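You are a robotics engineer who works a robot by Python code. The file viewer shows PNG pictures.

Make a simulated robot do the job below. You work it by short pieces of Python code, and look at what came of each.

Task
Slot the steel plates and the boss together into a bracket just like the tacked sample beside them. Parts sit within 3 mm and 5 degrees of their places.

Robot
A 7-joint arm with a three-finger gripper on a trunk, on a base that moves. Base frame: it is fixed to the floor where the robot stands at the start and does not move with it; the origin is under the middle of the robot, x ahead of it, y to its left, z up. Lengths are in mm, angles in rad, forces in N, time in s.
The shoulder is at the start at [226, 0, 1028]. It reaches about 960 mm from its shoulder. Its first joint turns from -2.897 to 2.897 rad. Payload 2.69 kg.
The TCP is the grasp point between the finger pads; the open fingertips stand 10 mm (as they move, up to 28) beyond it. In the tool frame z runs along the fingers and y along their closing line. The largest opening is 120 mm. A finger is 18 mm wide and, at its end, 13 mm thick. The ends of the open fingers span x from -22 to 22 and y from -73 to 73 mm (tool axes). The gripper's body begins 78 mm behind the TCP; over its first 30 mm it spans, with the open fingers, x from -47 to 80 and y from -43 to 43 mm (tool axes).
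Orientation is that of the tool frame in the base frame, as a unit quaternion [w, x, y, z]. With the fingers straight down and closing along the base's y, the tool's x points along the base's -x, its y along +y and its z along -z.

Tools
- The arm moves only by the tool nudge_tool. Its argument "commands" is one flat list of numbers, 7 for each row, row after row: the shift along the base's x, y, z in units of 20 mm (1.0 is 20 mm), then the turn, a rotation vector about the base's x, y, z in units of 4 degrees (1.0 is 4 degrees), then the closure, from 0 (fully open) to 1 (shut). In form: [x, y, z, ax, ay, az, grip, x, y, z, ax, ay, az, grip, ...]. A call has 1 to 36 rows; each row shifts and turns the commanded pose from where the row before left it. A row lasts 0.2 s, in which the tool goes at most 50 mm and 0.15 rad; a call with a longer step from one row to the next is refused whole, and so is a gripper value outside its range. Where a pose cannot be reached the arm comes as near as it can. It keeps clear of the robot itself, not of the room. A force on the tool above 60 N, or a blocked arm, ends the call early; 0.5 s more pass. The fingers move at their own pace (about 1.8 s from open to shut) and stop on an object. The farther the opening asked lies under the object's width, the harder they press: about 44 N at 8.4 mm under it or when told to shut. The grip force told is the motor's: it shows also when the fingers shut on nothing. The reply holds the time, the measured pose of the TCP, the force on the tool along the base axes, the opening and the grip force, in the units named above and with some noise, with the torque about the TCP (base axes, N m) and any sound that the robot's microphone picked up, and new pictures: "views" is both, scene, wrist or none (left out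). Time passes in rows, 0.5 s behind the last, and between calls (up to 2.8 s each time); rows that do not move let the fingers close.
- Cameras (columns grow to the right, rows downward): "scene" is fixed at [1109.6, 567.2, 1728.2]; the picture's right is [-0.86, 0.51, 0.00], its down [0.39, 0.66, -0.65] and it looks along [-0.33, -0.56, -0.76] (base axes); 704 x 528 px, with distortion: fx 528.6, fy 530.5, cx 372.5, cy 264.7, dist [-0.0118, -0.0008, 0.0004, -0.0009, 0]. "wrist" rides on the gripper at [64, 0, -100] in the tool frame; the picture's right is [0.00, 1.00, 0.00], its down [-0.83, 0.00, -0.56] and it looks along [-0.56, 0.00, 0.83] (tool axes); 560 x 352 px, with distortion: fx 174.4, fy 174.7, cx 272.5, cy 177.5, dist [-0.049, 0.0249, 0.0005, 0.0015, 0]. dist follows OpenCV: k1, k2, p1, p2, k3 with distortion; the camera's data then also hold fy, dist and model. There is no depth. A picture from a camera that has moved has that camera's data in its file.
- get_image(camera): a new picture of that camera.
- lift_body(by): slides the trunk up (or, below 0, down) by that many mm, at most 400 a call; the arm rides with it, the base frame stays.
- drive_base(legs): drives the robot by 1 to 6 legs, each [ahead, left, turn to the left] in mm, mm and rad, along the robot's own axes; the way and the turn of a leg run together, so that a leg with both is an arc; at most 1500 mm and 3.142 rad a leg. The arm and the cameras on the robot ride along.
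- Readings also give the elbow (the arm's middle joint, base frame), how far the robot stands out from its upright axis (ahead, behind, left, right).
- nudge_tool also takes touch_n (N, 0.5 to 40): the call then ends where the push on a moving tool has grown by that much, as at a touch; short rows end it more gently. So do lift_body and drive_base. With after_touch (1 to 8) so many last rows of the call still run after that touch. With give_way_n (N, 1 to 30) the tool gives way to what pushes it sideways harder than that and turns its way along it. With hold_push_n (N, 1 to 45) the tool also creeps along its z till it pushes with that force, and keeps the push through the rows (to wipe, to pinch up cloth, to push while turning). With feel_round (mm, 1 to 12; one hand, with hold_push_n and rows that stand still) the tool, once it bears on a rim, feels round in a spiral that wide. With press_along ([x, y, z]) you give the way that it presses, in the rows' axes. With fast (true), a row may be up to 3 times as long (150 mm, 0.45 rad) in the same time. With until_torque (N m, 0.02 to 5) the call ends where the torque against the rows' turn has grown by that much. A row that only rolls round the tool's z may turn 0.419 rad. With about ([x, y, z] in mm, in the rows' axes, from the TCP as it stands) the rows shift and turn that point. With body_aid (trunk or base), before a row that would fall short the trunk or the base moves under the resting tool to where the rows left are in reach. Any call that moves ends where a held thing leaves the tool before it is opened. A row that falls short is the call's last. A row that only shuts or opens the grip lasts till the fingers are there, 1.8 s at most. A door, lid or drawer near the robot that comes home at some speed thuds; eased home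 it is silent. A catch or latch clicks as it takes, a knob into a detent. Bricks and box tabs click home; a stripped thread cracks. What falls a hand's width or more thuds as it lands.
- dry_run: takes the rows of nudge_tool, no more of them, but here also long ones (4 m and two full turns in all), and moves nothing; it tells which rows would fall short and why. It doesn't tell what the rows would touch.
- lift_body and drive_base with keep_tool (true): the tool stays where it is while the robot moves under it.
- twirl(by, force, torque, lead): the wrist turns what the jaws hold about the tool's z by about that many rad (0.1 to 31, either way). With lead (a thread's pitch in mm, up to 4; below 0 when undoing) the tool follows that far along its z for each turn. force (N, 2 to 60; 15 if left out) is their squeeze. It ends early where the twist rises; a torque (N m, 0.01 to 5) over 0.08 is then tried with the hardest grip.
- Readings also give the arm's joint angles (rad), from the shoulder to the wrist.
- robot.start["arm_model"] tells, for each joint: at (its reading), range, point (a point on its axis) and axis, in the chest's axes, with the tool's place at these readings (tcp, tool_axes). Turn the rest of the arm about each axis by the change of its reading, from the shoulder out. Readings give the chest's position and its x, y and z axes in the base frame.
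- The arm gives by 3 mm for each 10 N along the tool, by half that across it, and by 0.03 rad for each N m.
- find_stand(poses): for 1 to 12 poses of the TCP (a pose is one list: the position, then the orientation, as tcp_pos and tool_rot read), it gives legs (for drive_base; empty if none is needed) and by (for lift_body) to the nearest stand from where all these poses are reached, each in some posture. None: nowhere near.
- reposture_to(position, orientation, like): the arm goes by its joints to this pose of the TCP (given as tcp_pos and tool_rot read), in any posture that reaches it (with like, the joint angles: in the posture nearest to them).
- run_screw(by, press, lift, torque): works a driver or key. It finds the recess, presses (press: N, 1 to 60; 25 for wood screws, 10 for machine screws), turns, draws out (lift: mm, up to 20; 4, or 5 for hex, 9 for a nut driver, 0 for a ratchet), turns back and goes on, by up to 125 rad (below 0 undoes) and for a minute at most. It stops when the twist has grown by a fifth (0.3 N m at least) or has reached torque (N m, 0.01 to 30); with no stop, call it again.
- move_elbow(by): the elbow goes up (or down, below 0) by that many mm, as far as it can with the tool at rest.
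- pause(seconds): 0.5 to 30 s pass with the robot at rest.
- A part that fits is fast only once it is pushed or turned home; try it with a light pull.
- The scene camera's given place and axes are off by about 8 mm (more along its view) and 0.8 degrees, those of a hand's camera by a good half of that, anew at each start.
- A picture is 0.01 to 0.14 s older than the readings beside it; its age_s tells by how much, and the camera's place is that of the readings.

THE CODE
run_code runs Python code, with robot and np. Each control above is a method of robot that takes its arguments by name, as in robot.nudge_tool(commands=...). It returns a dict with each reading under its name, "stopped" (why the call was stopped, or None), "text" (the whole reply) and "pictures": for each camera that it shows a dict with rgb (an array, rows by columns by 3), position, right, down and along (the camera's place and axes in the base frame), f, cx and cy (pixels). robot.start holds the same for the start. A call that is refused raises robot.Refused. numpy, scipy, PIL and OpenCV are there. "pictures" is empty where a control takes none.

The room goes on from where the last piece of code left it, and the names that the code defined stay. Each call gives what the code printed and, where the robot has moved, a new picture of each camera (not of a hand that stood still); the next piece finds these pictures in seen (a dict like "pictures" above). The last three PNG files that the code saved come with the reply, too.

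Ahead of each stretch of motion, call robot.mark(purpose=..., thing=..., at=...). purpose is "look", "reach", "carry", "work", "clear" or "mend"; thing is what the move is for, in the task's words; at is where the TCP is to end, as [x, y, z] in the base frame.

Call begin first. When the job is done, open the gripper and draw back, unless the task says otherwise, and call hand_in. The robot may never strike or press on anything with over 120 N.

Request:
begin()

```text
The code runs in /workdir/runs/start0.
time: 0.0
tcp_pos: [312.1, -421.9, 1098.6]
tool_rot: [0.0, 0.0, 1.0, -0.001]
contact_force: [-0.1, 0.0, -0.1]
moment: [-0.01, -0.03, 0.02]
width: 119.9
grip_force: 0.0
joint angles: [0.41, 1.981, 1.093, 1.7, 1.066, 1.946, 0.833]
elbow: [511.3, -155.5, 1184.4]
trunk travel left (down, up): [-605.0, 8.0]
robot x, y, heading: [2.2, 2.2, 0.003]
stands out: [582.0, 306.0, 306.0, 503.0]
chest position: [124.9, 0.4, 1028.3]
chest axes: [[1.0, 0.0, 0.0], [0.0, 1.0, 0.0], [0.0, 0.0, 1.0]]
at 0 s; pictures: scene, wrist
```

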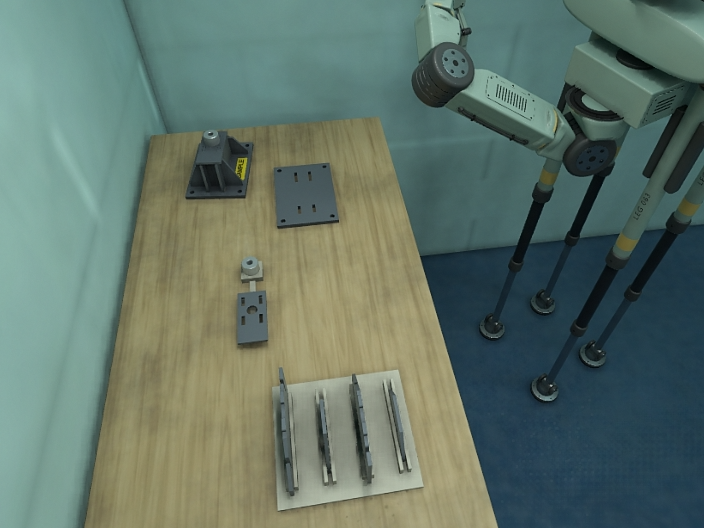

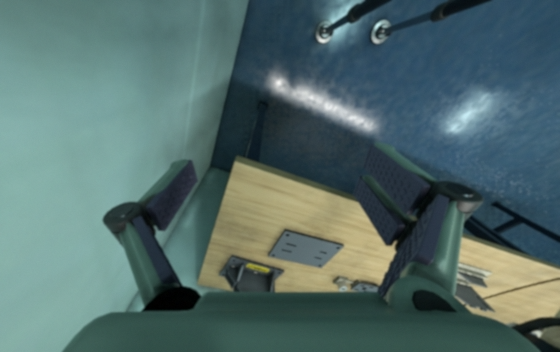

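```python
import cv2, numpy as np
from PIL import Image
print(robot.start.keys())
for k,v in robot.start.items():
    if k not in('pictures',): print(k, v)
for c,p in robot.start['pictures'].items():
    print(c,{k:v for k,v in p.items() if k!='rgb'})
S=robot.start['pictures']['scene']
def crop(img,x0,y0,x1,y1,s,name):
    im=Image.fromarray(img[y0:y1,x0:x1]).resize(((x1-x0)*s,(y1-y0)*s),Image.LANCZOS); im.save(name)
crop(S['rgb'],175,115,355,240,7,'a.png')
crop(S['rgb'],215,245,295,355,9,'b.png')
crop(S['rgb'],260,355,435,520,6,'c.png')
```

```text
dict_keys(['stopped', 'text', 'time', 'tcp_pos', 'tool_rot', 'contact_force', 'moment', 'width', 'grip_force', 'joint angles', 'elbow', 'trunk travel left (down, up)', 'robot x, y, heading', 'stands out', 'chest position', 'chest axes', 'pictures', 'arm_model'])
stopped None
text time: 0.0
tcp_pos: [312.1, -421.9, 1098.6]
tool_rot: [0.0, 0.0, 1.0, -0.001]
contact_force: [-0.1, 0.0, -0.1]
moment: [-0.01, -0.03, 0.02]
width: 119.9
grip_force: 0.0
joint angles: [0.41, 1.981, 1.093, 1.7, 1.066, 1.946, 0.833]
elbow: [511.3, -155.5, 1184.4]
trunk travel left (down, up): [-605.0, 8.0]
robot x, y, heading: [2.2, 2.2, 0.003]
stands out: [582.0, 306.0, 306.0, 503.0]
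chest position: [124.9, 0.4, 1028.3]
chest axes: [[1.0, 0.0, 0.0], [0.0, 1.0, 0.0], [0.0, 0.0, 1.0]]
time 0.0
tcp_pos [312.1, -421.9, 1098.6]
tool_rot [0.0, 0.0, 1.0, -0.001]
contact_force [-0.1, 0.0, -0.1]
moment [-0.01, -0.03, 0.02]
width 119.9
grip_force 0.0
joint angles [0.41, 1.981, 1.093, 1.7, 1.066, 1.946, 0.833]
elbow [511.3, -155.5, 1184.4]
trunk travel left (down, up) [-605.0, 8.0]
robot x, y, heading [2.2, 2.2, 0.003]
stands out [582.0, 306.0, 306.0, 503.0]
chest position [124.9, 0.4, 1028.3]
chest axes [[1.0, 0.0, 0.0], [0.0, 1.0, 0.0], [0.0, 0.0, 1.0]]
arm_model {'at': [0.41068, 1.98008, 1.09275, 1.70047, 1.06675, 1.94604, 0.832], 'range': [[-2.86234, 2.86234], [-1.15192, 2.16421], [-2.56563, 2.56563], [0.03491, 2.56563], [-2.86234, 2.86234], [-2.00713, 2.00713], [-3.00197, 3.00197]], 'point': [[100.0, 0.0, 100.0], [100.0, 0.0, 0.0], [190.8, -39.6, 43.0], [384.4, -158.0, 158.2], [339.2, -253.4, 216.3], [185.8, -421.6, 306.2], [185.8, -421.7, 236.2]], 'axis': [[0.0, 0.0, -1.0], [-0.3992, -0.9169, 0.0], [0.8411, -0.3662, 0.398], [0.1403, -0.5629, -0.8145], [-0.6267, -0.6874, 0.3671], [0.7389, -0.6738, -0.0001], [-0.0005, -0.0005, -1.0]], 'slides': [False, False, False, False, False, False, False], 'tcp': [185.7, -421.7, 70.8], 'tool_axes': [[-1.0, 0.0005, 0.0005], [0.0005, 1.0, -0.0005], [-0.0005, -0.0005, -1.0]]}
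scene {'position': array([1109.6,  567.2, 1728.2]), 'right': array([-0.8604,  0.5096,  0.    ]), 'down': array([ 0.389 ,  0.6568, -0.646 ]), 'along': array([-0.3292, -0.5558, -0.7634]), 'f': 528.6, 'cx': 372.5, 'cy': 264.7, 'fy': 530.5, 'dist': array([-0.0118, -0.0008,  0.0004, -0.0009,  0.    ]), 'model': 'radial', 'age_s': 0.028}
wrist {'position': array([ 249.1, -422.6, 1199.5]), 'right': array([-4.8e-03,  1.0e+00,  2.0e-04]), 'down': array([0.8317, 0.0039, 0.5553]), 'along': array([ 0.5553,  0.0027, -0.8317]), 'f': 174.4, 'cx': 272.5, 'cy': 177.5, 'fy': 174.7, 'dist': array([-0.049 ,  0.0249,  0.0005,  0.0015,  0.    ]), 'model': 'radial', 'age_s': 0.031}
at 0 s; pictures: a.png, b.png, c.png
```

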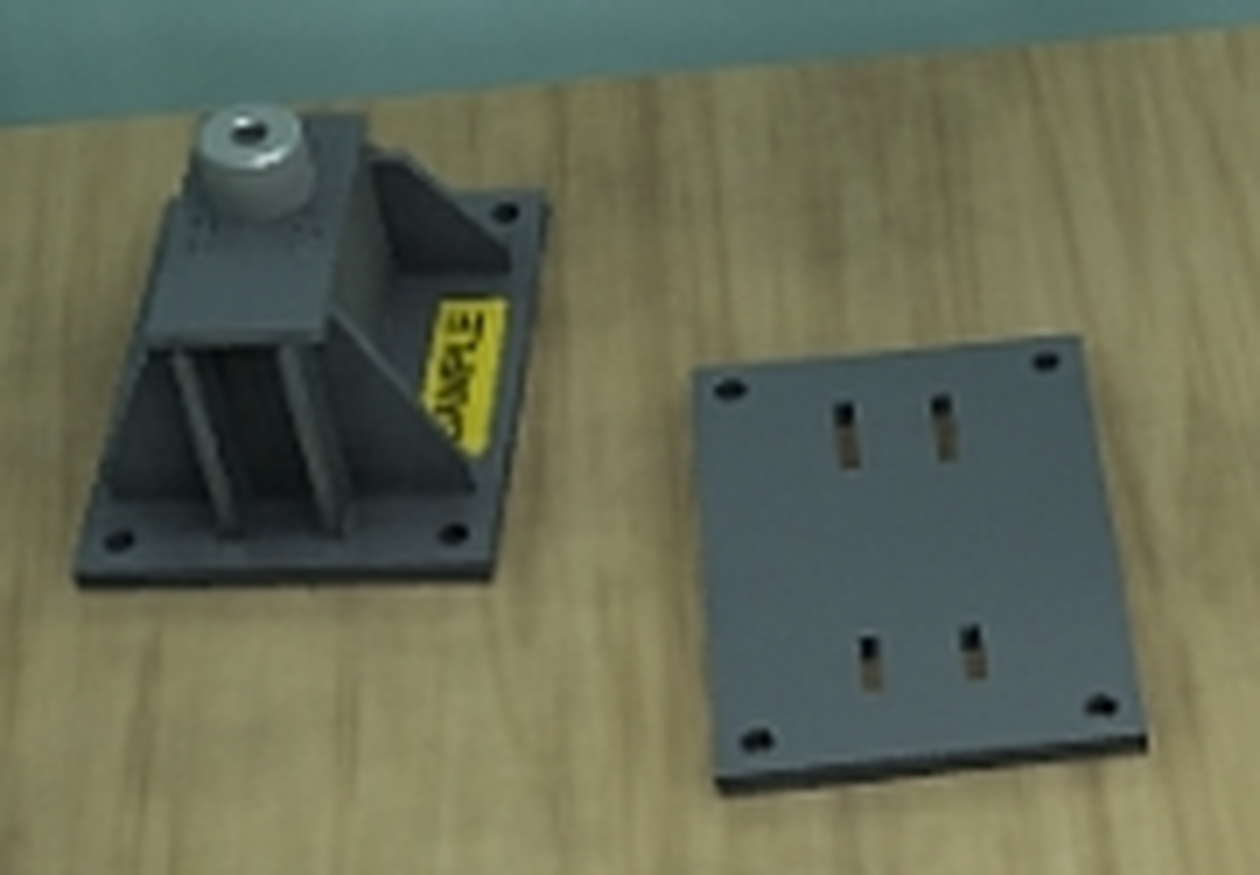

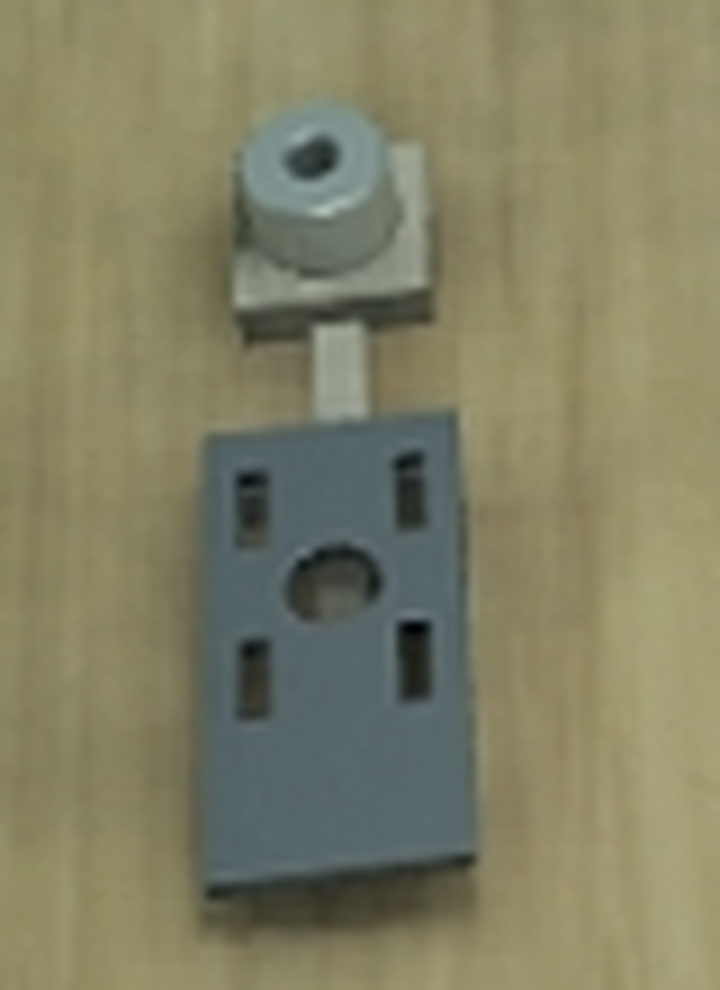

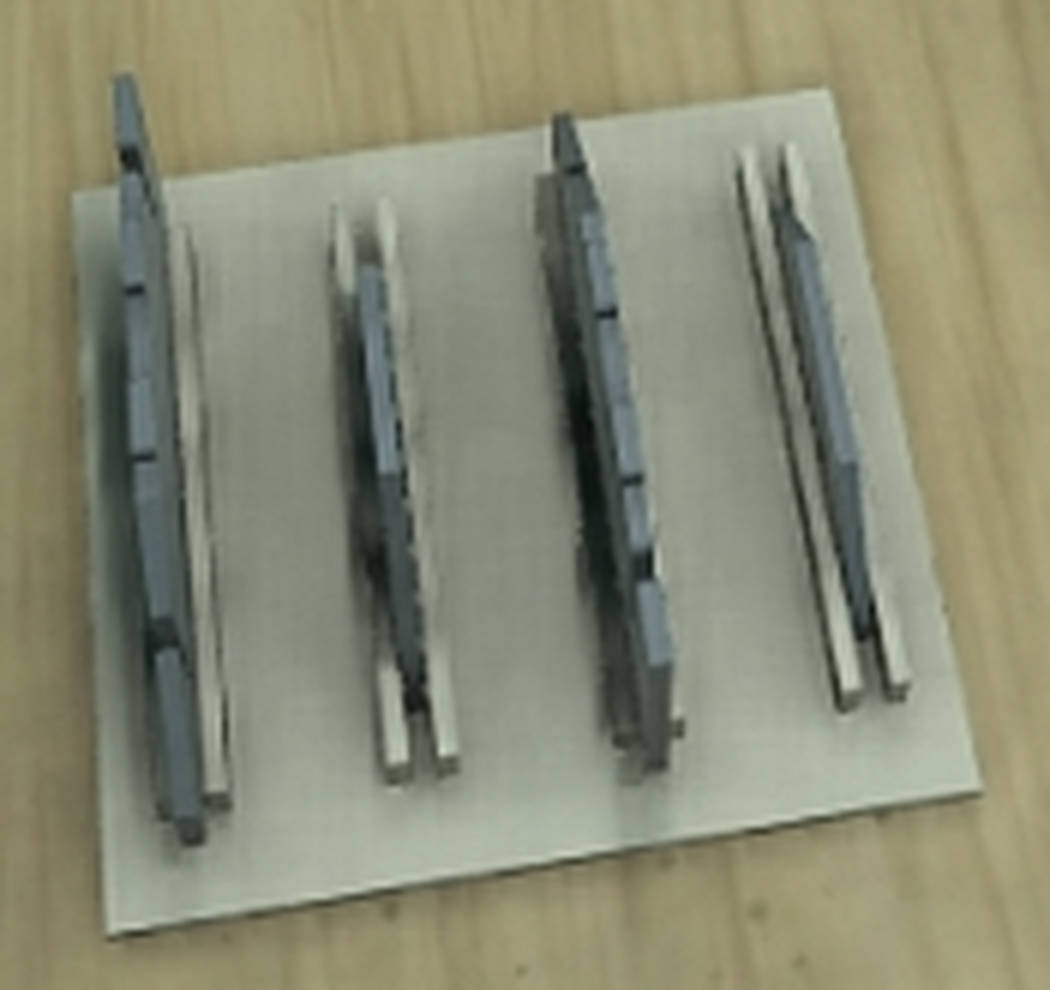

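```python
def grab(cam,n=12):
    ims=[];p=None
    for i in range(n):
        r=robot.get_image(camera=cam); p=r['pictures'][cam]; ims.append(p['rgb'].astype(np.float32))
    q=dict(p); q['f32']=np.mean(ims,0); q['rgb']=np.clip(q['f32']+.5,0,255).astype(np.uint8); q['r']=r
    return q
S0=grab('scene',16); W0=grab('wrist',16)
print(S0['r']['text'])
def crop(img,x0,y0,x1,y1,s,name,gain=1,gamma=1,grid=0):
    a=img[y0:y1,x0:x1].astype(np.float32)
    a=cv2.resize(a,None,fx=s,fy=s,interpolation=cv2.INTER_CUBIC)
    a=np.clip(255*np.clip(a*gain/255,0,1)**gamma,0,255).astype(np.uint8).copy()
    if grid:
        for x in range((x0//grid+1)*grid,x1,grid):
            X=int((x-x0+.5)*s); cv2.line(a,(X,0),(X,8),(255,0,0),1); cv2.putText(a,str(x),(X-12,20),0,.4,(255,0,0),1)
        for y in range((y0//grid+1)*grid,y1,grid):
            Y=int((y-y0+.5)*s); cv2.line(a,(0,Y),(8,Y),(255,0,0),1); cv2.putText(a,str(y),(10,Y+4),0,.4,(255,0,0),1)
    if name: Image.fromarray(a).save(name)
    return a
crop(S0['f32'],180,120,265,205,12,'a.png',gain=2,gamma=.8,grid=10)
crop(W0['f32'],205,215,385,300,7,'b.png',gain=1.2,grid=10)
crop(W0['f32'],440,245,520,320,10,'c.png',gain=1.2,grid=10)
```

```text
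taken
at 0 s; pictures: a.png, b.png, c.png
```

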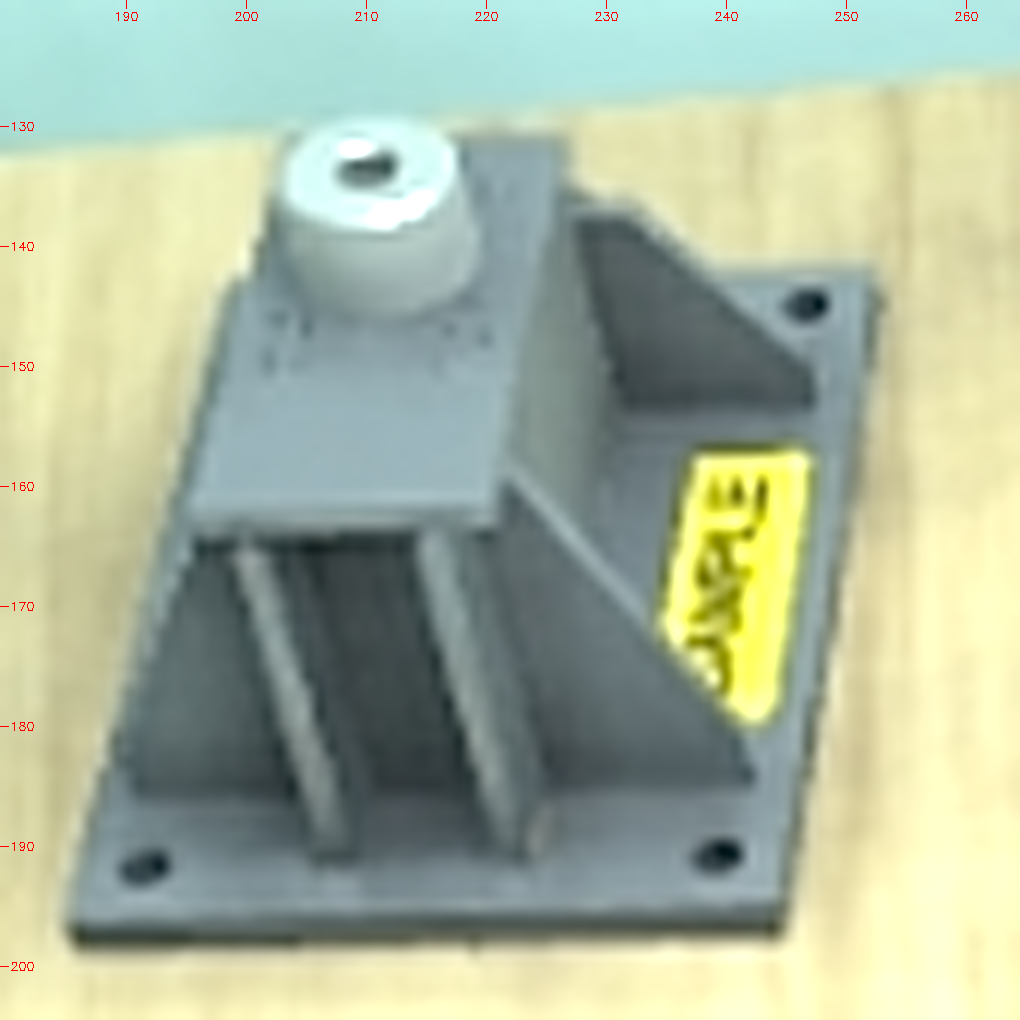

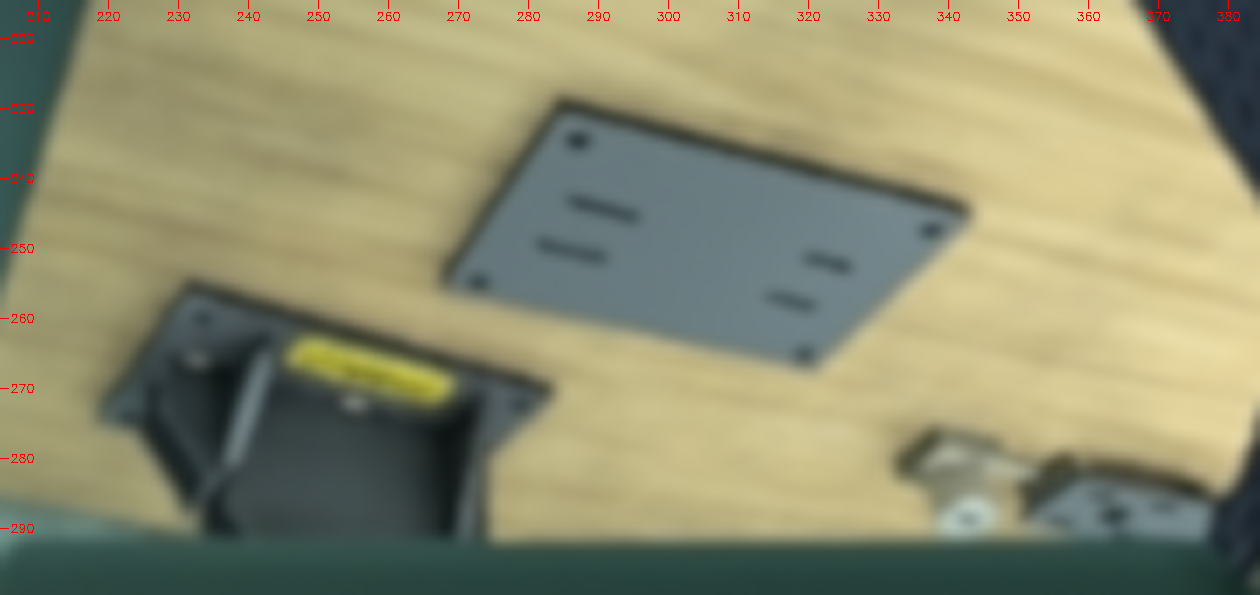

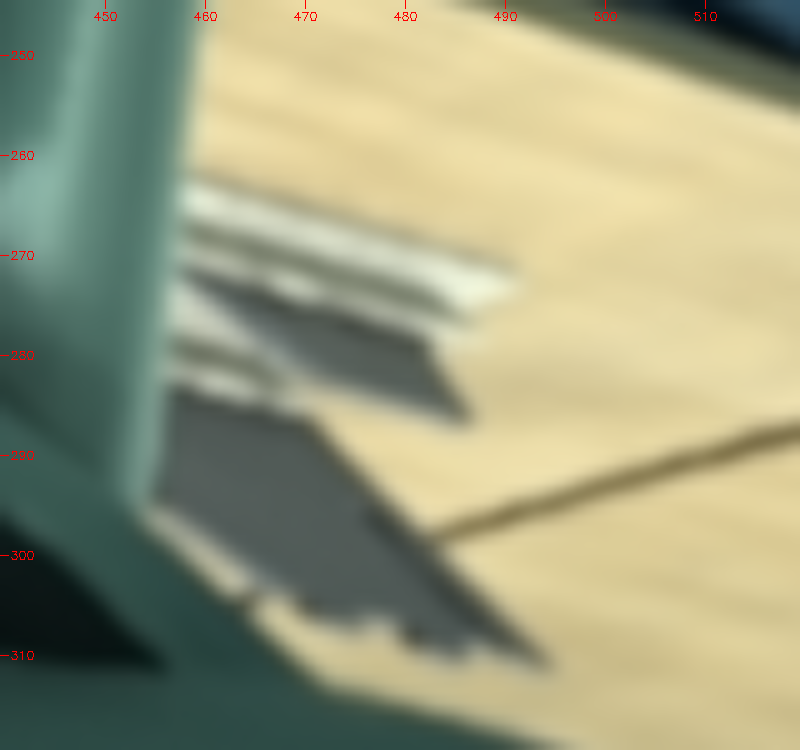

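```python
from scipy.spatial.transform import Rotation as Rot
from scipy.optimize import least_squares
def Kd(p): return np.array([[p['f'],0,p['cx']],[0,p['fy'],p['cy']],[0,0,1.]]), np.array(p['dist'],float)
def Rc(p):
    M=np.array([p['right'],p['down'],p['along']],float).T
    u,s,vt=np.linalg.svd(M); return u@vt
def ray(p,uv):
    K,d=Kd(p); uv=np.array(uv,float).reshape(-1,1,2)
    n=cv2.undistortPointsIter(uv,K,d,None,None,(3,50,1e-9)).reshape(-1,2)
    v=np.c_[n,np.ones(len(n))]@Rc(p).T
    return v/np.linalg.norm(v,axis=1,keepdims=True)
def proj(p,X):
    K,d=Kd(p); X=np.array(X,float).reshape(-1,3); c=(X-p['position'])@Rc(p)
    return cv2.projectPoints(c,np.zeros(3),np.zeros(3),K,d)[0].reshape(-1,2)
def onz(p,uv,z):
    v=ray(p,uv); t=(z-p['position'][2])/v[:,2]; return p['position']+v*t[:,None]
def tri(obs):
    A=np.zeros((3,3));b=np.zeros(3)
    for p,uv in obs:
        v=ray(p,uv)[0]; M=np.eye(3)-np.outer(v,v); A+=M; b+=M@p['position']
    X=np.linalg.solve(A,b); return X,[np.round(proj(p,X)[0]-uv,1) for p,uv in obs]
np.set_printoptions(precision=2,suppress=True,linewidth=160)
def s7(x,y): return (175+x/7-.5,115+y/7-.5)
def w7(x,y): return (205+x/7-.5,215+y/7-.5)
for s,w in [((1046,361),(578,141)),((730,389),(478,283)),((1101,706),(931,231)),((757,741),(804,355)),((505,212),(203,319)),((454,533),(519,404))]:
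    print(tri([(S0,s7(*s)),(W0,w7(*w))]))
crop(S0['f32'],265,155,350,235,12,'a.png',gain=2,gamma=.8,grid=10)
crop(S0['f32'],265,360,345,510,8,'b.png',gain=1.5,gamma=.8,grid=10)
crop(S0['f32'],340,360,430,500,8,'c.png',gain=1.5,gamma=.8,grid=10)
```

```text
(array([ 678.2 , -384.5 ,  872.26]), [array([3.1, 2.6]), array([-2.3,  2.5])])
(array([ 783.03, -426.16,  872.53]), [array([3. , 3.1]), array([-2.1,  2.5])])
(array([ 741.42, -221.28,  871.82]), [array([3.7, 2.2]), array([-2.1,  2.2])])
(array([ 846.08, -262.24,  871.86]), [array([3.6, 2.8]), array([-1.9,  2.3])])
(array([ 815.13, -560.21,  873.12]), [array([2.6, 3.4]), array([-2.2,  2.6])])
(array([ 895.24, -404.29,  872.07]), [array([3.3, 3.4]), array([-1.9,  2.5])])
at 0 s; pictures: a.png, b.png, c.png
```

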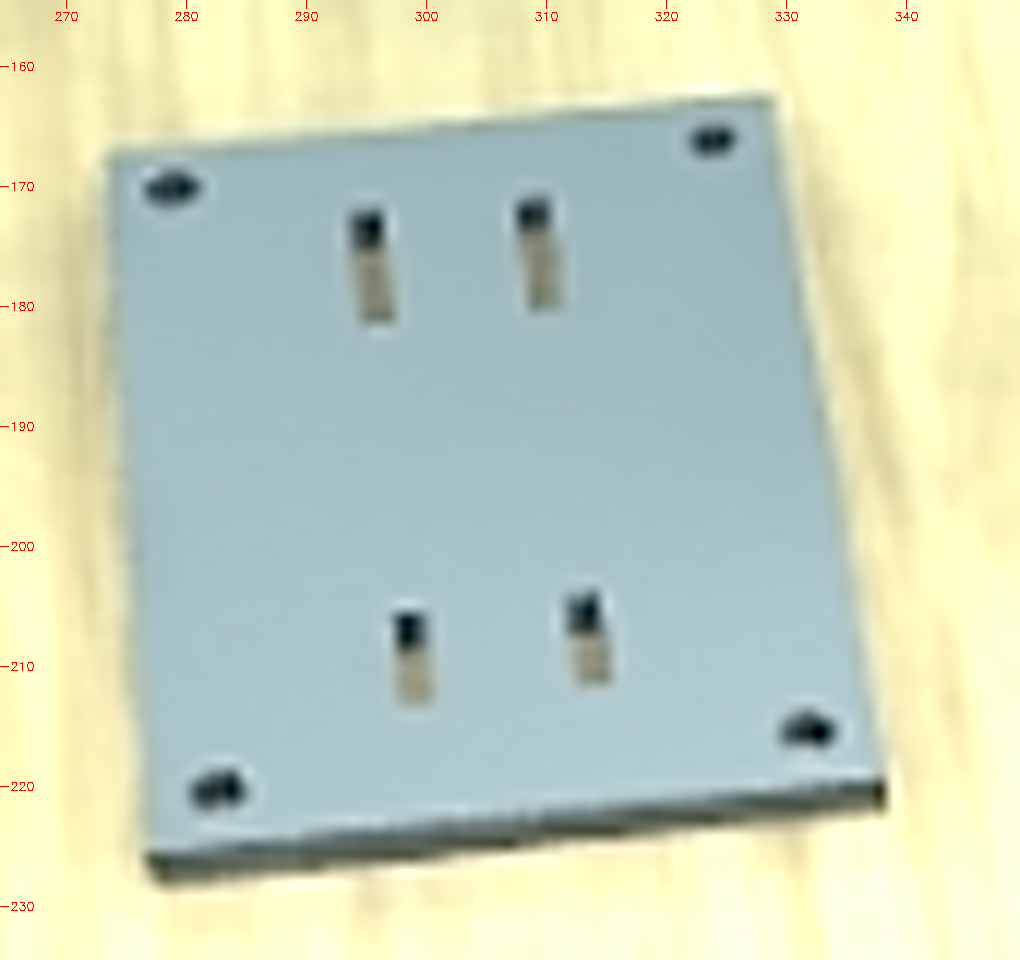

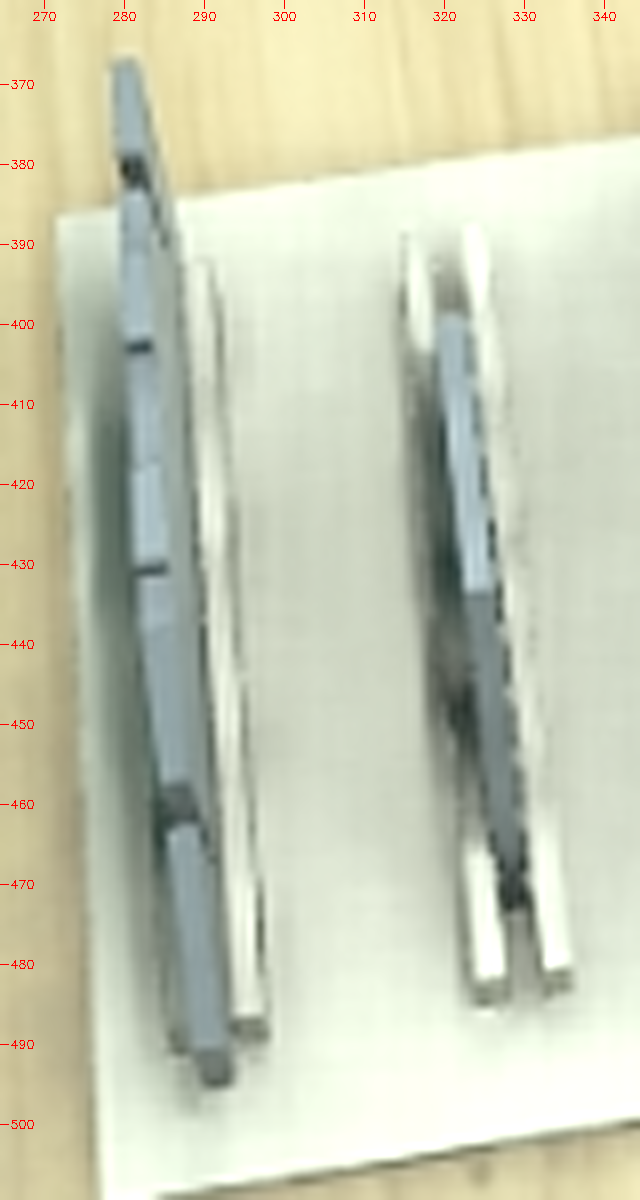

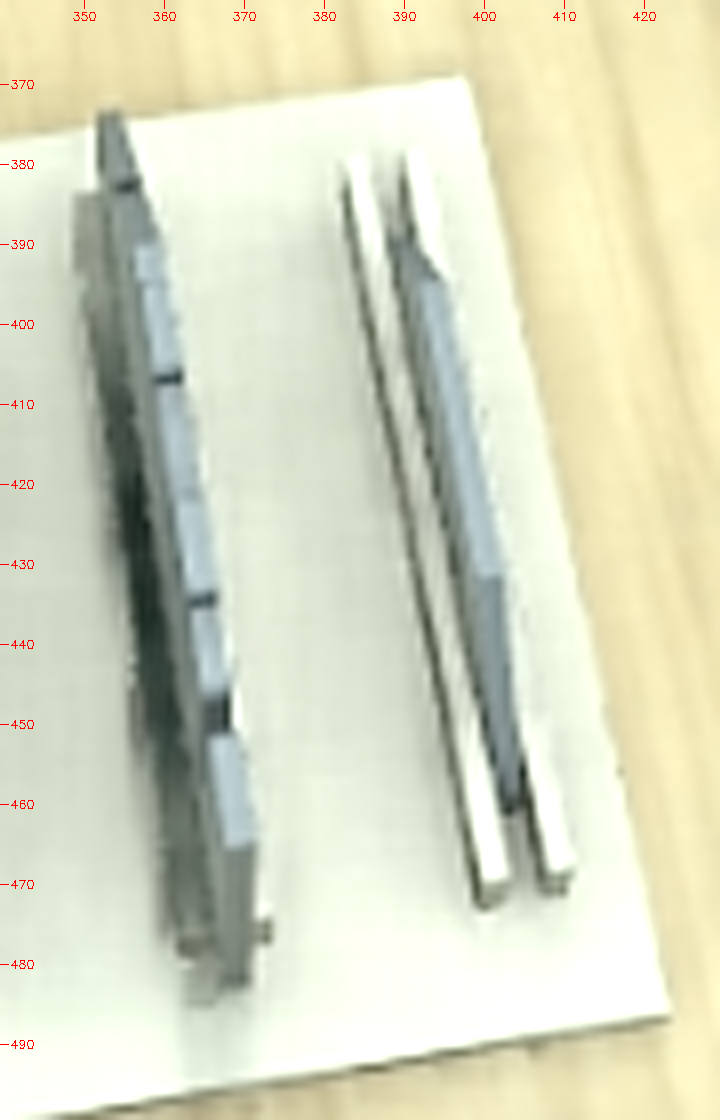

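```python
def ortho(p,z,x0,x1,y0,y1,s,name=None,gain=1,gamma=1,grid=50):
    # picture: up = +x, left = +y
    xs=np.arange(x1,x0,-1/s); ys=np.arange(y1,y0,-1/s)
    Y,X=np.meshgrid(ys,xs); P=np.c_[X.ravel(),Y.ravel(),np.full(X.size,z)]
    uv=proj(p,P).astype(np.float32).reshape(X.shape+(2,))
    a=cv2.remap(p.get('f32',p['rgb']).astype(np.float32),uv[...,0],uv[...,1],cv2.INTER_CUBIC)
    a=np.clip(255*np.clip(a*gain/255,0,1)**gamma,0,255).astype(np.uint8).copy()
    for x in range(int(np.ceil(x0/grid))*grid,int(x1),grid):
        r=int((x1-x)*s); cv2.line(a,(0,r),(10,r),(255,0,0),1); cv2.putText(a,str(x),(12,r+4),0,.4,(255,0,0),1)
    for y in range(int(np.ceil(y0/grid))*grid,int(y1),grid):
        c=int((y1-y)*s); cv2.line(a,(c,0),(c,10),(255,0,0),1); cv2.putText(a,str(y),(c-12,22),0,.4,(255,0,0),1)
    if name: Image.fromarray(a).save(name)
    return a
ortho(S0,866,450,1300,-750,550,1,'a.png',gain=1.3)
print(onz(S0,[(150,136),(379,118),(497,527),(85,527)],865))
print('mat',onz(S0,[(272,386.5),(398,369.5),(423,486.5),(278,510.5)],867))
print('top',onz(S0,[(237.5,293),(265.5,290.5),(267.5,340),(237.5,343)],890))
print('boss',onz(S0,[(249.5,262)],910))
print('legs',onz(S0,[(492,327),(543,302),(545,388),(593,354)],20))
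```

```text
[[1022.73 -757.66  865.  ]
 [ 448.64 -512.87  865.  ]
 [ 838.96  480.13  865.  ]
 [1375.58  162.91  865.  ]]
mat [[1037.58   93.17  867.  ]
 [ 825.56  179.24  867.  ]
 [ 902.4   374.12  867.  ]
 [1113.97  290.16  867.  ]]
top [[1016.42 -116.68  890.  ]
 [ 966.03  -94.08  890.  ]
 [1008.56   14.53  890.  ]
 [1058.85   -7.73  890.  ]]
boss [[ 968.61 -162.38  910.  ]]
legs [[ 136.22 -172.1    20.  ]
 [-115.17 -161.08   20.  ]
 [ 137.26  125.91   20.  ]
 [-111.69  113.64   20.  ]]
at 0 s; pictures: a.png
```

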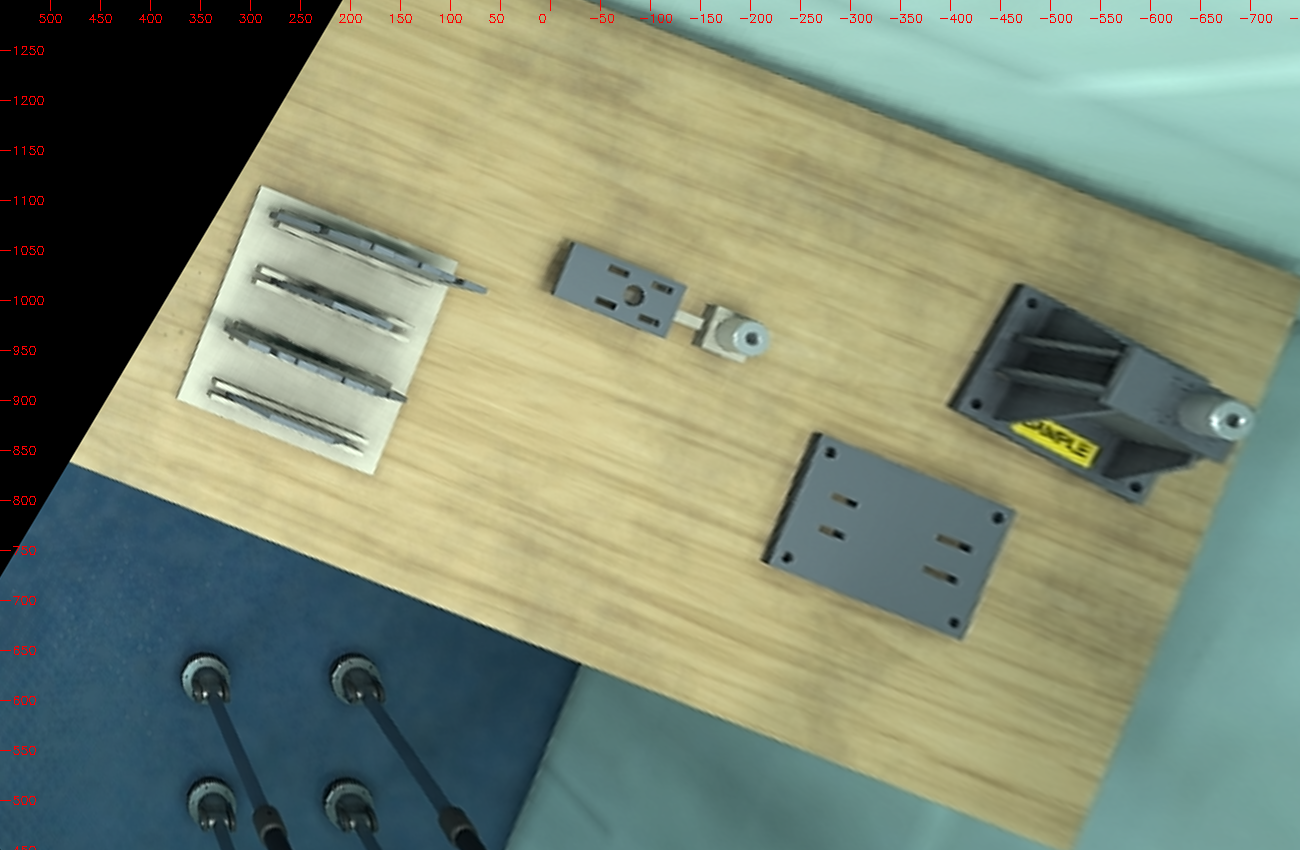

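```python
TH=np.radians(-21.5)
U=np.array([np.cos(TH),np.sin(TH),0]); V=np.array([-np.sin(TH),np.cos(TH),0]); Z=np.array([0,0,1.])
T=np.array([U,V,Z]).T
def B(u,v,z): return T@np.array([u,v,z],float)
def TB(X): return np.array(X,float)@T
def q2R(q): return Rot.from_quat([q[1],q[2],q[3],q[0]]).as_matrix()
def R2q(R):
    x,y,z,w=Rot.from_matrix(R).as_quat(); return [w,x,y,z]
R0=np.diag([-1.,1,-1])
def Rz(a): return Rot.from_rotvec([0,0,a]).as_matrix()
def Rdown(yawdeg): return Rz(TH+np.radians(yawdeg))@R0   # yaw 0: camera on robot side looks along +u ; +90 looks along +v
for n,X in dict(base=(762,-323,872),rack=(970,234,867),top=(1012,-51,890),boss=(968,-162,900),samp=(890,-500,872)).items(): print(n,TB(X))
print(TB(onz(S0,[(272,386.5),(398,369.5),(423,486.5),(278,510.5)],867)))
poses=[]
for (u,v,z,y) in [(827,-21,950,90),(827,-21,1090,-90),(827,-21,1090,0),(905,574,940,90),(905,574,1090,90),(730,574,920,90),(790,574,940,-90),(960,324,890,90),(960,205,900,90)]:
    poses.append(list(B(u,v,z))+R2q(Rdown(y)))
r=robot.find_stand(poses=poses); print(r['text'])
```

```text
base [827.36 -21.25 872.  ]
rack [816.74 573.22 867.  ]
top [960.27 323.45 890.  ]
boss [960.02 204.05 900.  ]
samp [1011.32 -139.02  872.  ]
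[[931.24 466.96 867.  ]
 [702.42 469.33 867.  ]
 [702.49 678.82 867.  ]
 [930.11 678.24 867.  ]]
legs: [[375.0, 0.0, 0.0]]
by: 0.0
at 0 s; pictures: scene, wrist
```

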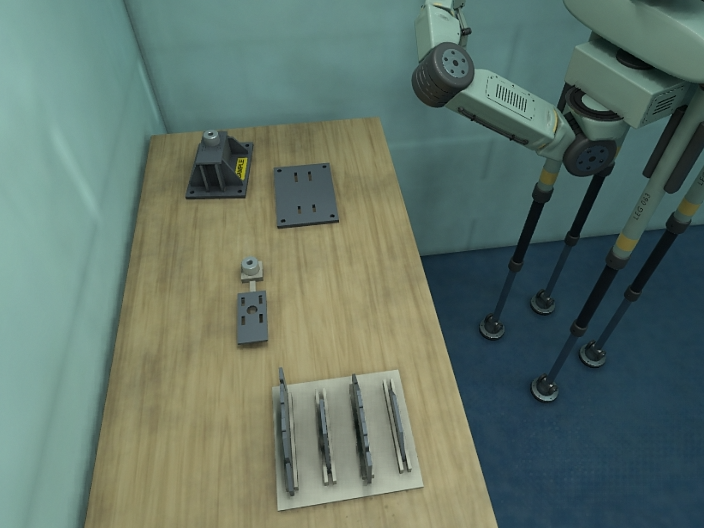

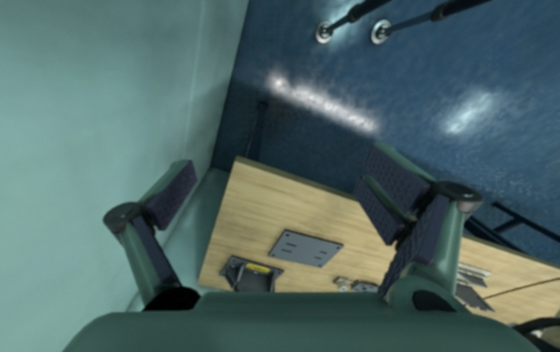

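```python
tgt=B(205,280,0)[:2]-np.array([2.2,2.2]); th=TH-0.003
leg=(Rz(-th/2)[:2,:2]@tgt)/np.sinc(th/2/np.pi)
print(leg)
robot.mark(purpose="reach",thing="steel plates in the rack",at=list(B(205+312,280-422,1098)))
r=robot.drive_base(legs=[[float(leg[0]),float(leg[1]),float(th)]]); print(r['text'])
print(TB(r['tcp_pos']))
```

```text
[253.03 236.06]
time: 2.5
tcp_pos: [423.2, -326.0, 1099.3]
tool_rot: [0.0, 0.186, 0.983, 0.0]
contact_force: [-1.0, -0.1, 1.4]
moment: [0.03, 0.0, -0.03]
width: 119.9
grip_force: 0.1
joint angles: [0.41, 1.979, 1.093, 1.7, 1.066, 1.946, 0.833]
elbow: [703.7, -151.3, 1188.7]
trunk travel left (down, up): [-605.0, 8.0]
robot x, y, heading: [284.4, 181.2, -0.372]
stands out: [582.0, 306.0, 306.0, 504.0]
chest position: [404.5, 135.2, 1027.5]
chest axes: [[0.9312, -0.3646, 0.0004], [0.3646, 0.9312, 0.0003], [-0.0005, -0.0002, 1.0]]
[ 513.23 -148.21 1099.3 ]
at 3 s; pictures: scene, wrist
```

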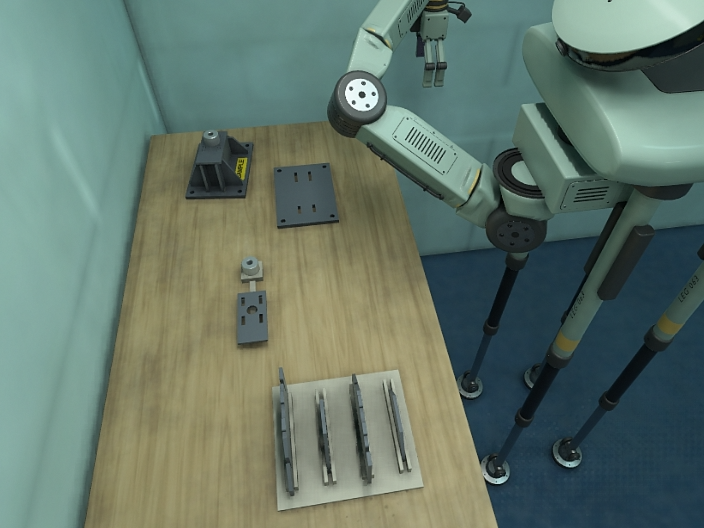

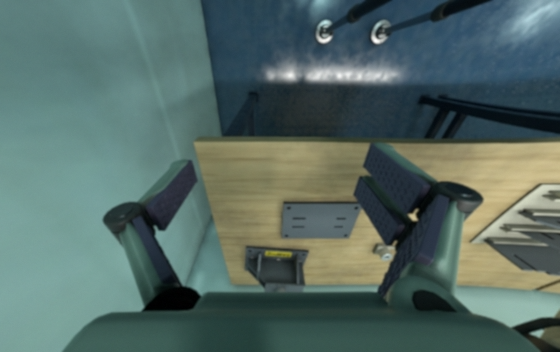

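```python
W1=grab('wrist',16); S1=grab('scene',16)
last=r
W1['st']=r
crop(W1['f32'],230,190,400,300,7,'a.png',gain=1.3,grid=10)
crop(W1['f32'],460,175,560,290,9,'b.png',gain=1.3,grid=10)
from scipy.spatial.transform import Slerp
cmd={'p':np.array(r['tcp_pos'],float),'R':q2R(r['tool_rot']),'g':0.0}
def rows_for(way,p0=None,R0_=None,g0=None,step=40,astep=7.5,ease=True):
    """way: list of (pos_base, R, grip); smooth rows"""
    p=cmd['p'] if p0 is None else p0; R=cmd['R'] if R0_ is None else R0_; g=cmd['g'] if g0 is None else g0
    rows=[]
    for w in way:
        P,Rn,gn=w[:3]; P=np.array(P,float)
        st=w[3] if len(w)>3 else step
        rv=Rot.from_matrix(Rn@R.T).as_rotvec()
        n=int(max(1,np.ceil(np.linalg.norm(P-p)/st-1e-6),np.ceil(np.degrees(np.linalg.norm(rv))/astep-1e-6)))
        for i in range(n):
            rows.append(list((P-p)/n/20)+list(np.degrees(rv)/n/4)+[float(gn)])
        p,R,g=P,Rn,gn
    return rows,(p,R,g)
def flat(rows): return [float(x) for r_ in rows for x in r_]
rows,_=rows_for([(B(800,-70,1020),Rdown(0),0)])
print(robot.dry_run(commands=flat(rows))['text'])
rows,_=rows_for([(B(800,-70,1020),Rdown(0),0),(B(700,300,1060),Rdown(50),0),(B(660,520,1020),Rdown(60),0)])
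print(len(rows),robot.dry_run(commands=flat(rows))['text'])
```

```text
every row is in reach
24 every row is in reach
at 3 s; pictures: scene, wrist, a.png, b.png
```

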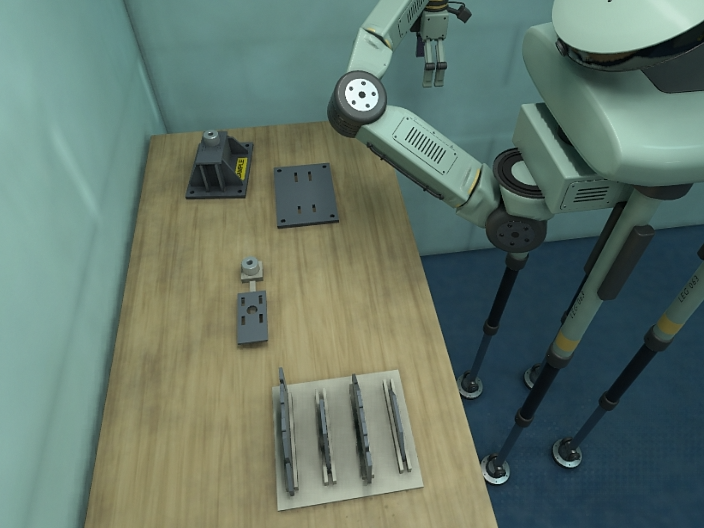

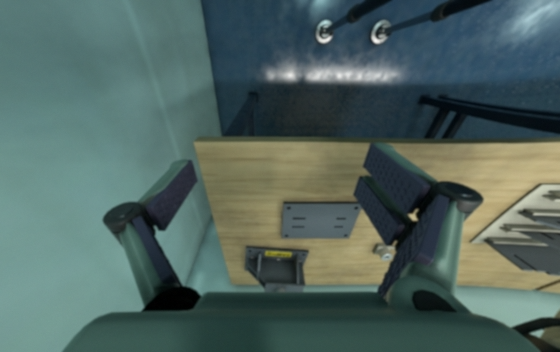

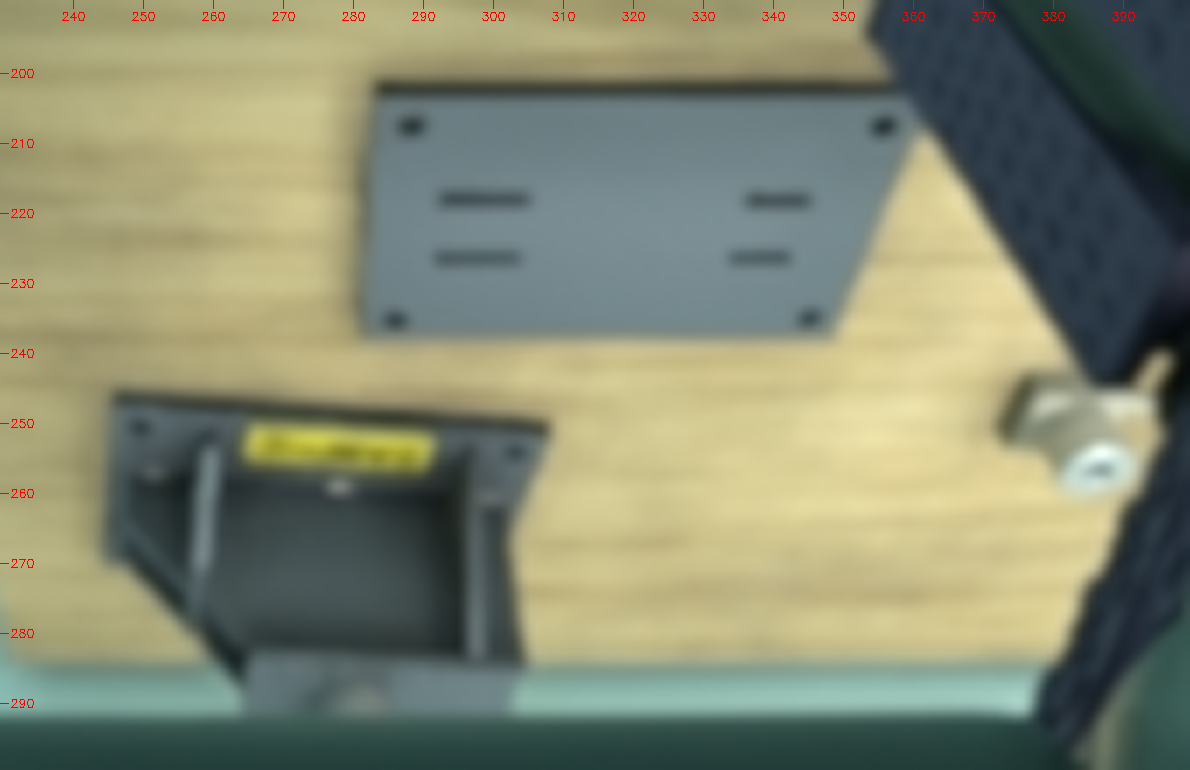

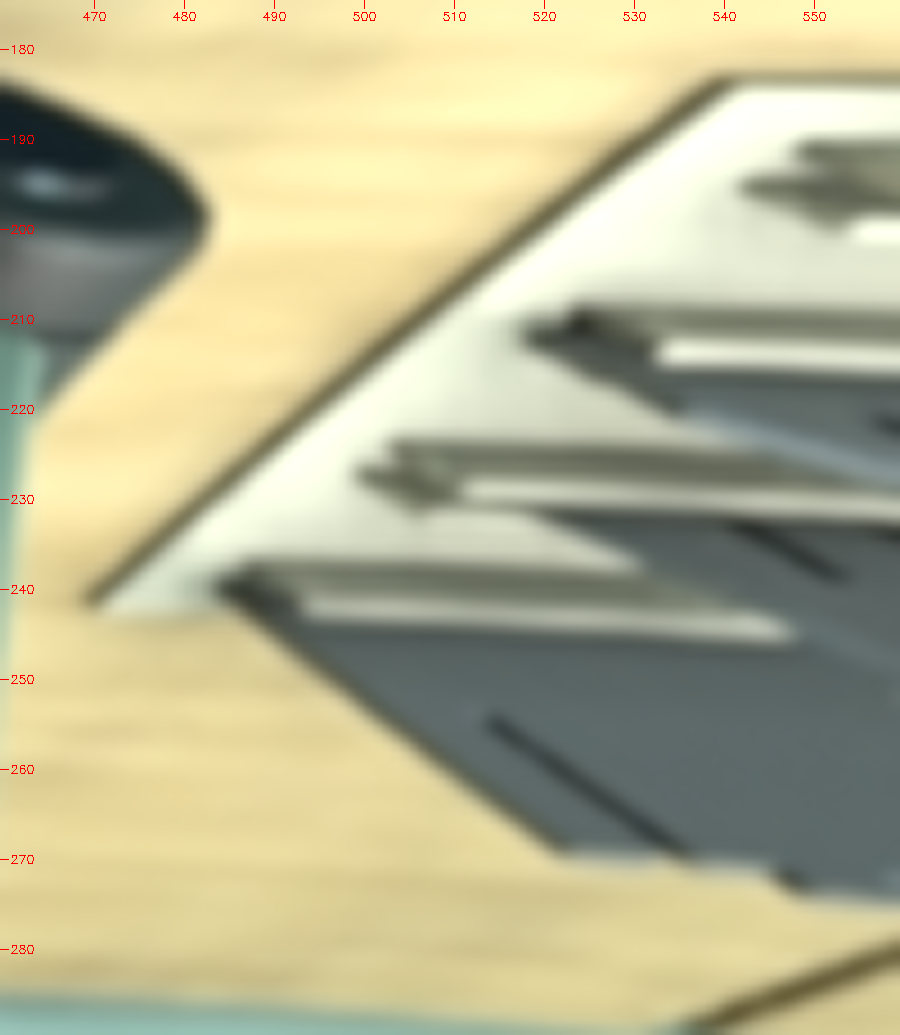

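```python
log=[]
def show(r):
    R=q2R(r['tool_rot']); rv=Rot.from_matrix(T.T@R@R0.T).as_euler('zyx',degrees=True)
    print('t',r['time'],'stop',r['stopped'],'tcp(uvz)',TB(r['tcp_pos']),'yaw/pitch/roll',rv,'F(uvz)',TB(r['contact_force']),'M',TB(r['moment']),'w',r['width'],'gf',r['grip_force'],'q',r['joint angles'])
    known=('time','tcp_pos','tool_rot','contact_force','moment','width','grip_force','joint angles','elbow','trunk travel','robot x','stands out','chest')
    for l in r['text'].split('\n'):
        if not l.startswith(known): print('   >>',l)
def run(rows,end=None,**kw):
    global last
    r=robot.nudge_tool(commands=flat(rows),**kw); last=r; log.append(r)
    if end is not None: cmd['p'],cmd['R'],cmd['g']=end
    show(r); return r
def go(way,step=40,astep=7.5,**kw):
    rows,end=rows_for(way,step=step,astep=astep); return run(rows,end,**kw)
def shot(cam='wrist',n=12):
    q=grab(cam,n); q['st']=last; return q
robot.mark(purpose="look",thing="slots of the base plate and the sample",at=list(B(800,-35,975)))
go([(B(800,-35,975),Rdown(0),0)])
W2=shot(); S2=shot('scene')
print(W2['position'],W2['along'],W2['r'].keys())
print(last['text'])
crop(W2['f32'],150,50,420,300,5,'a.png',gain=1.3,grid=10)
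```

```text
t 4.9 stop None tcp(uvz) [799.35 -33.36 974.5 ] yaw/pitch/roll [-0.06  0.11 -0.02] F(uvz) [-0.28  0.43 -0.4 ] M [ 0.04 -0.    0.  ] w 119.9 gf 0.1 q [-0.223, 1.841, 1.328, 1.747, 1.253, 1.752, 1.557]
   >> joints allow a turn about the tool's z of: [1.396, -4.712]
[ 672.3 -300.6 1074.7] [ 0.52 -0.2  -0.83] dict_keys(['stopped', 'text', 'taken', 'pictures'])
time: 4.9
tcp_pos: [731.5, -324.0, 974.5]
tool_rot: [-0.001, 0.187, 0.982, 0.0]
contact_force: [-0.1, 0.5, -0.4]
moment: [0.04, -0.02, 0.0]
width: 119.9
grip_force: 0.1
joint angles: [-0.223, 1.841, 1.328, 1.747, 1.253, 1.752, 1.557]
elbow: [833.6, 13.8, 1133.8]
joints allow a turn about the tool's z of: [1.396, -4.712]
trunk travel left (down, up): [-605.0, 8.0]
robot x, y, heading: [284.9, 181.4, -0.372]
stands out: [659.0, 306.0, 306.0, 391.0]
chest position: [405.5, 136.5, 1029.7]
chest axes: [[0.9311, -0.3647, 0.0002], [0.3647, 0.9311, 0.0], [-0.0002, 0.0001, 1.0]]
at 5 s; pictures: scene, wrist, a.png
```

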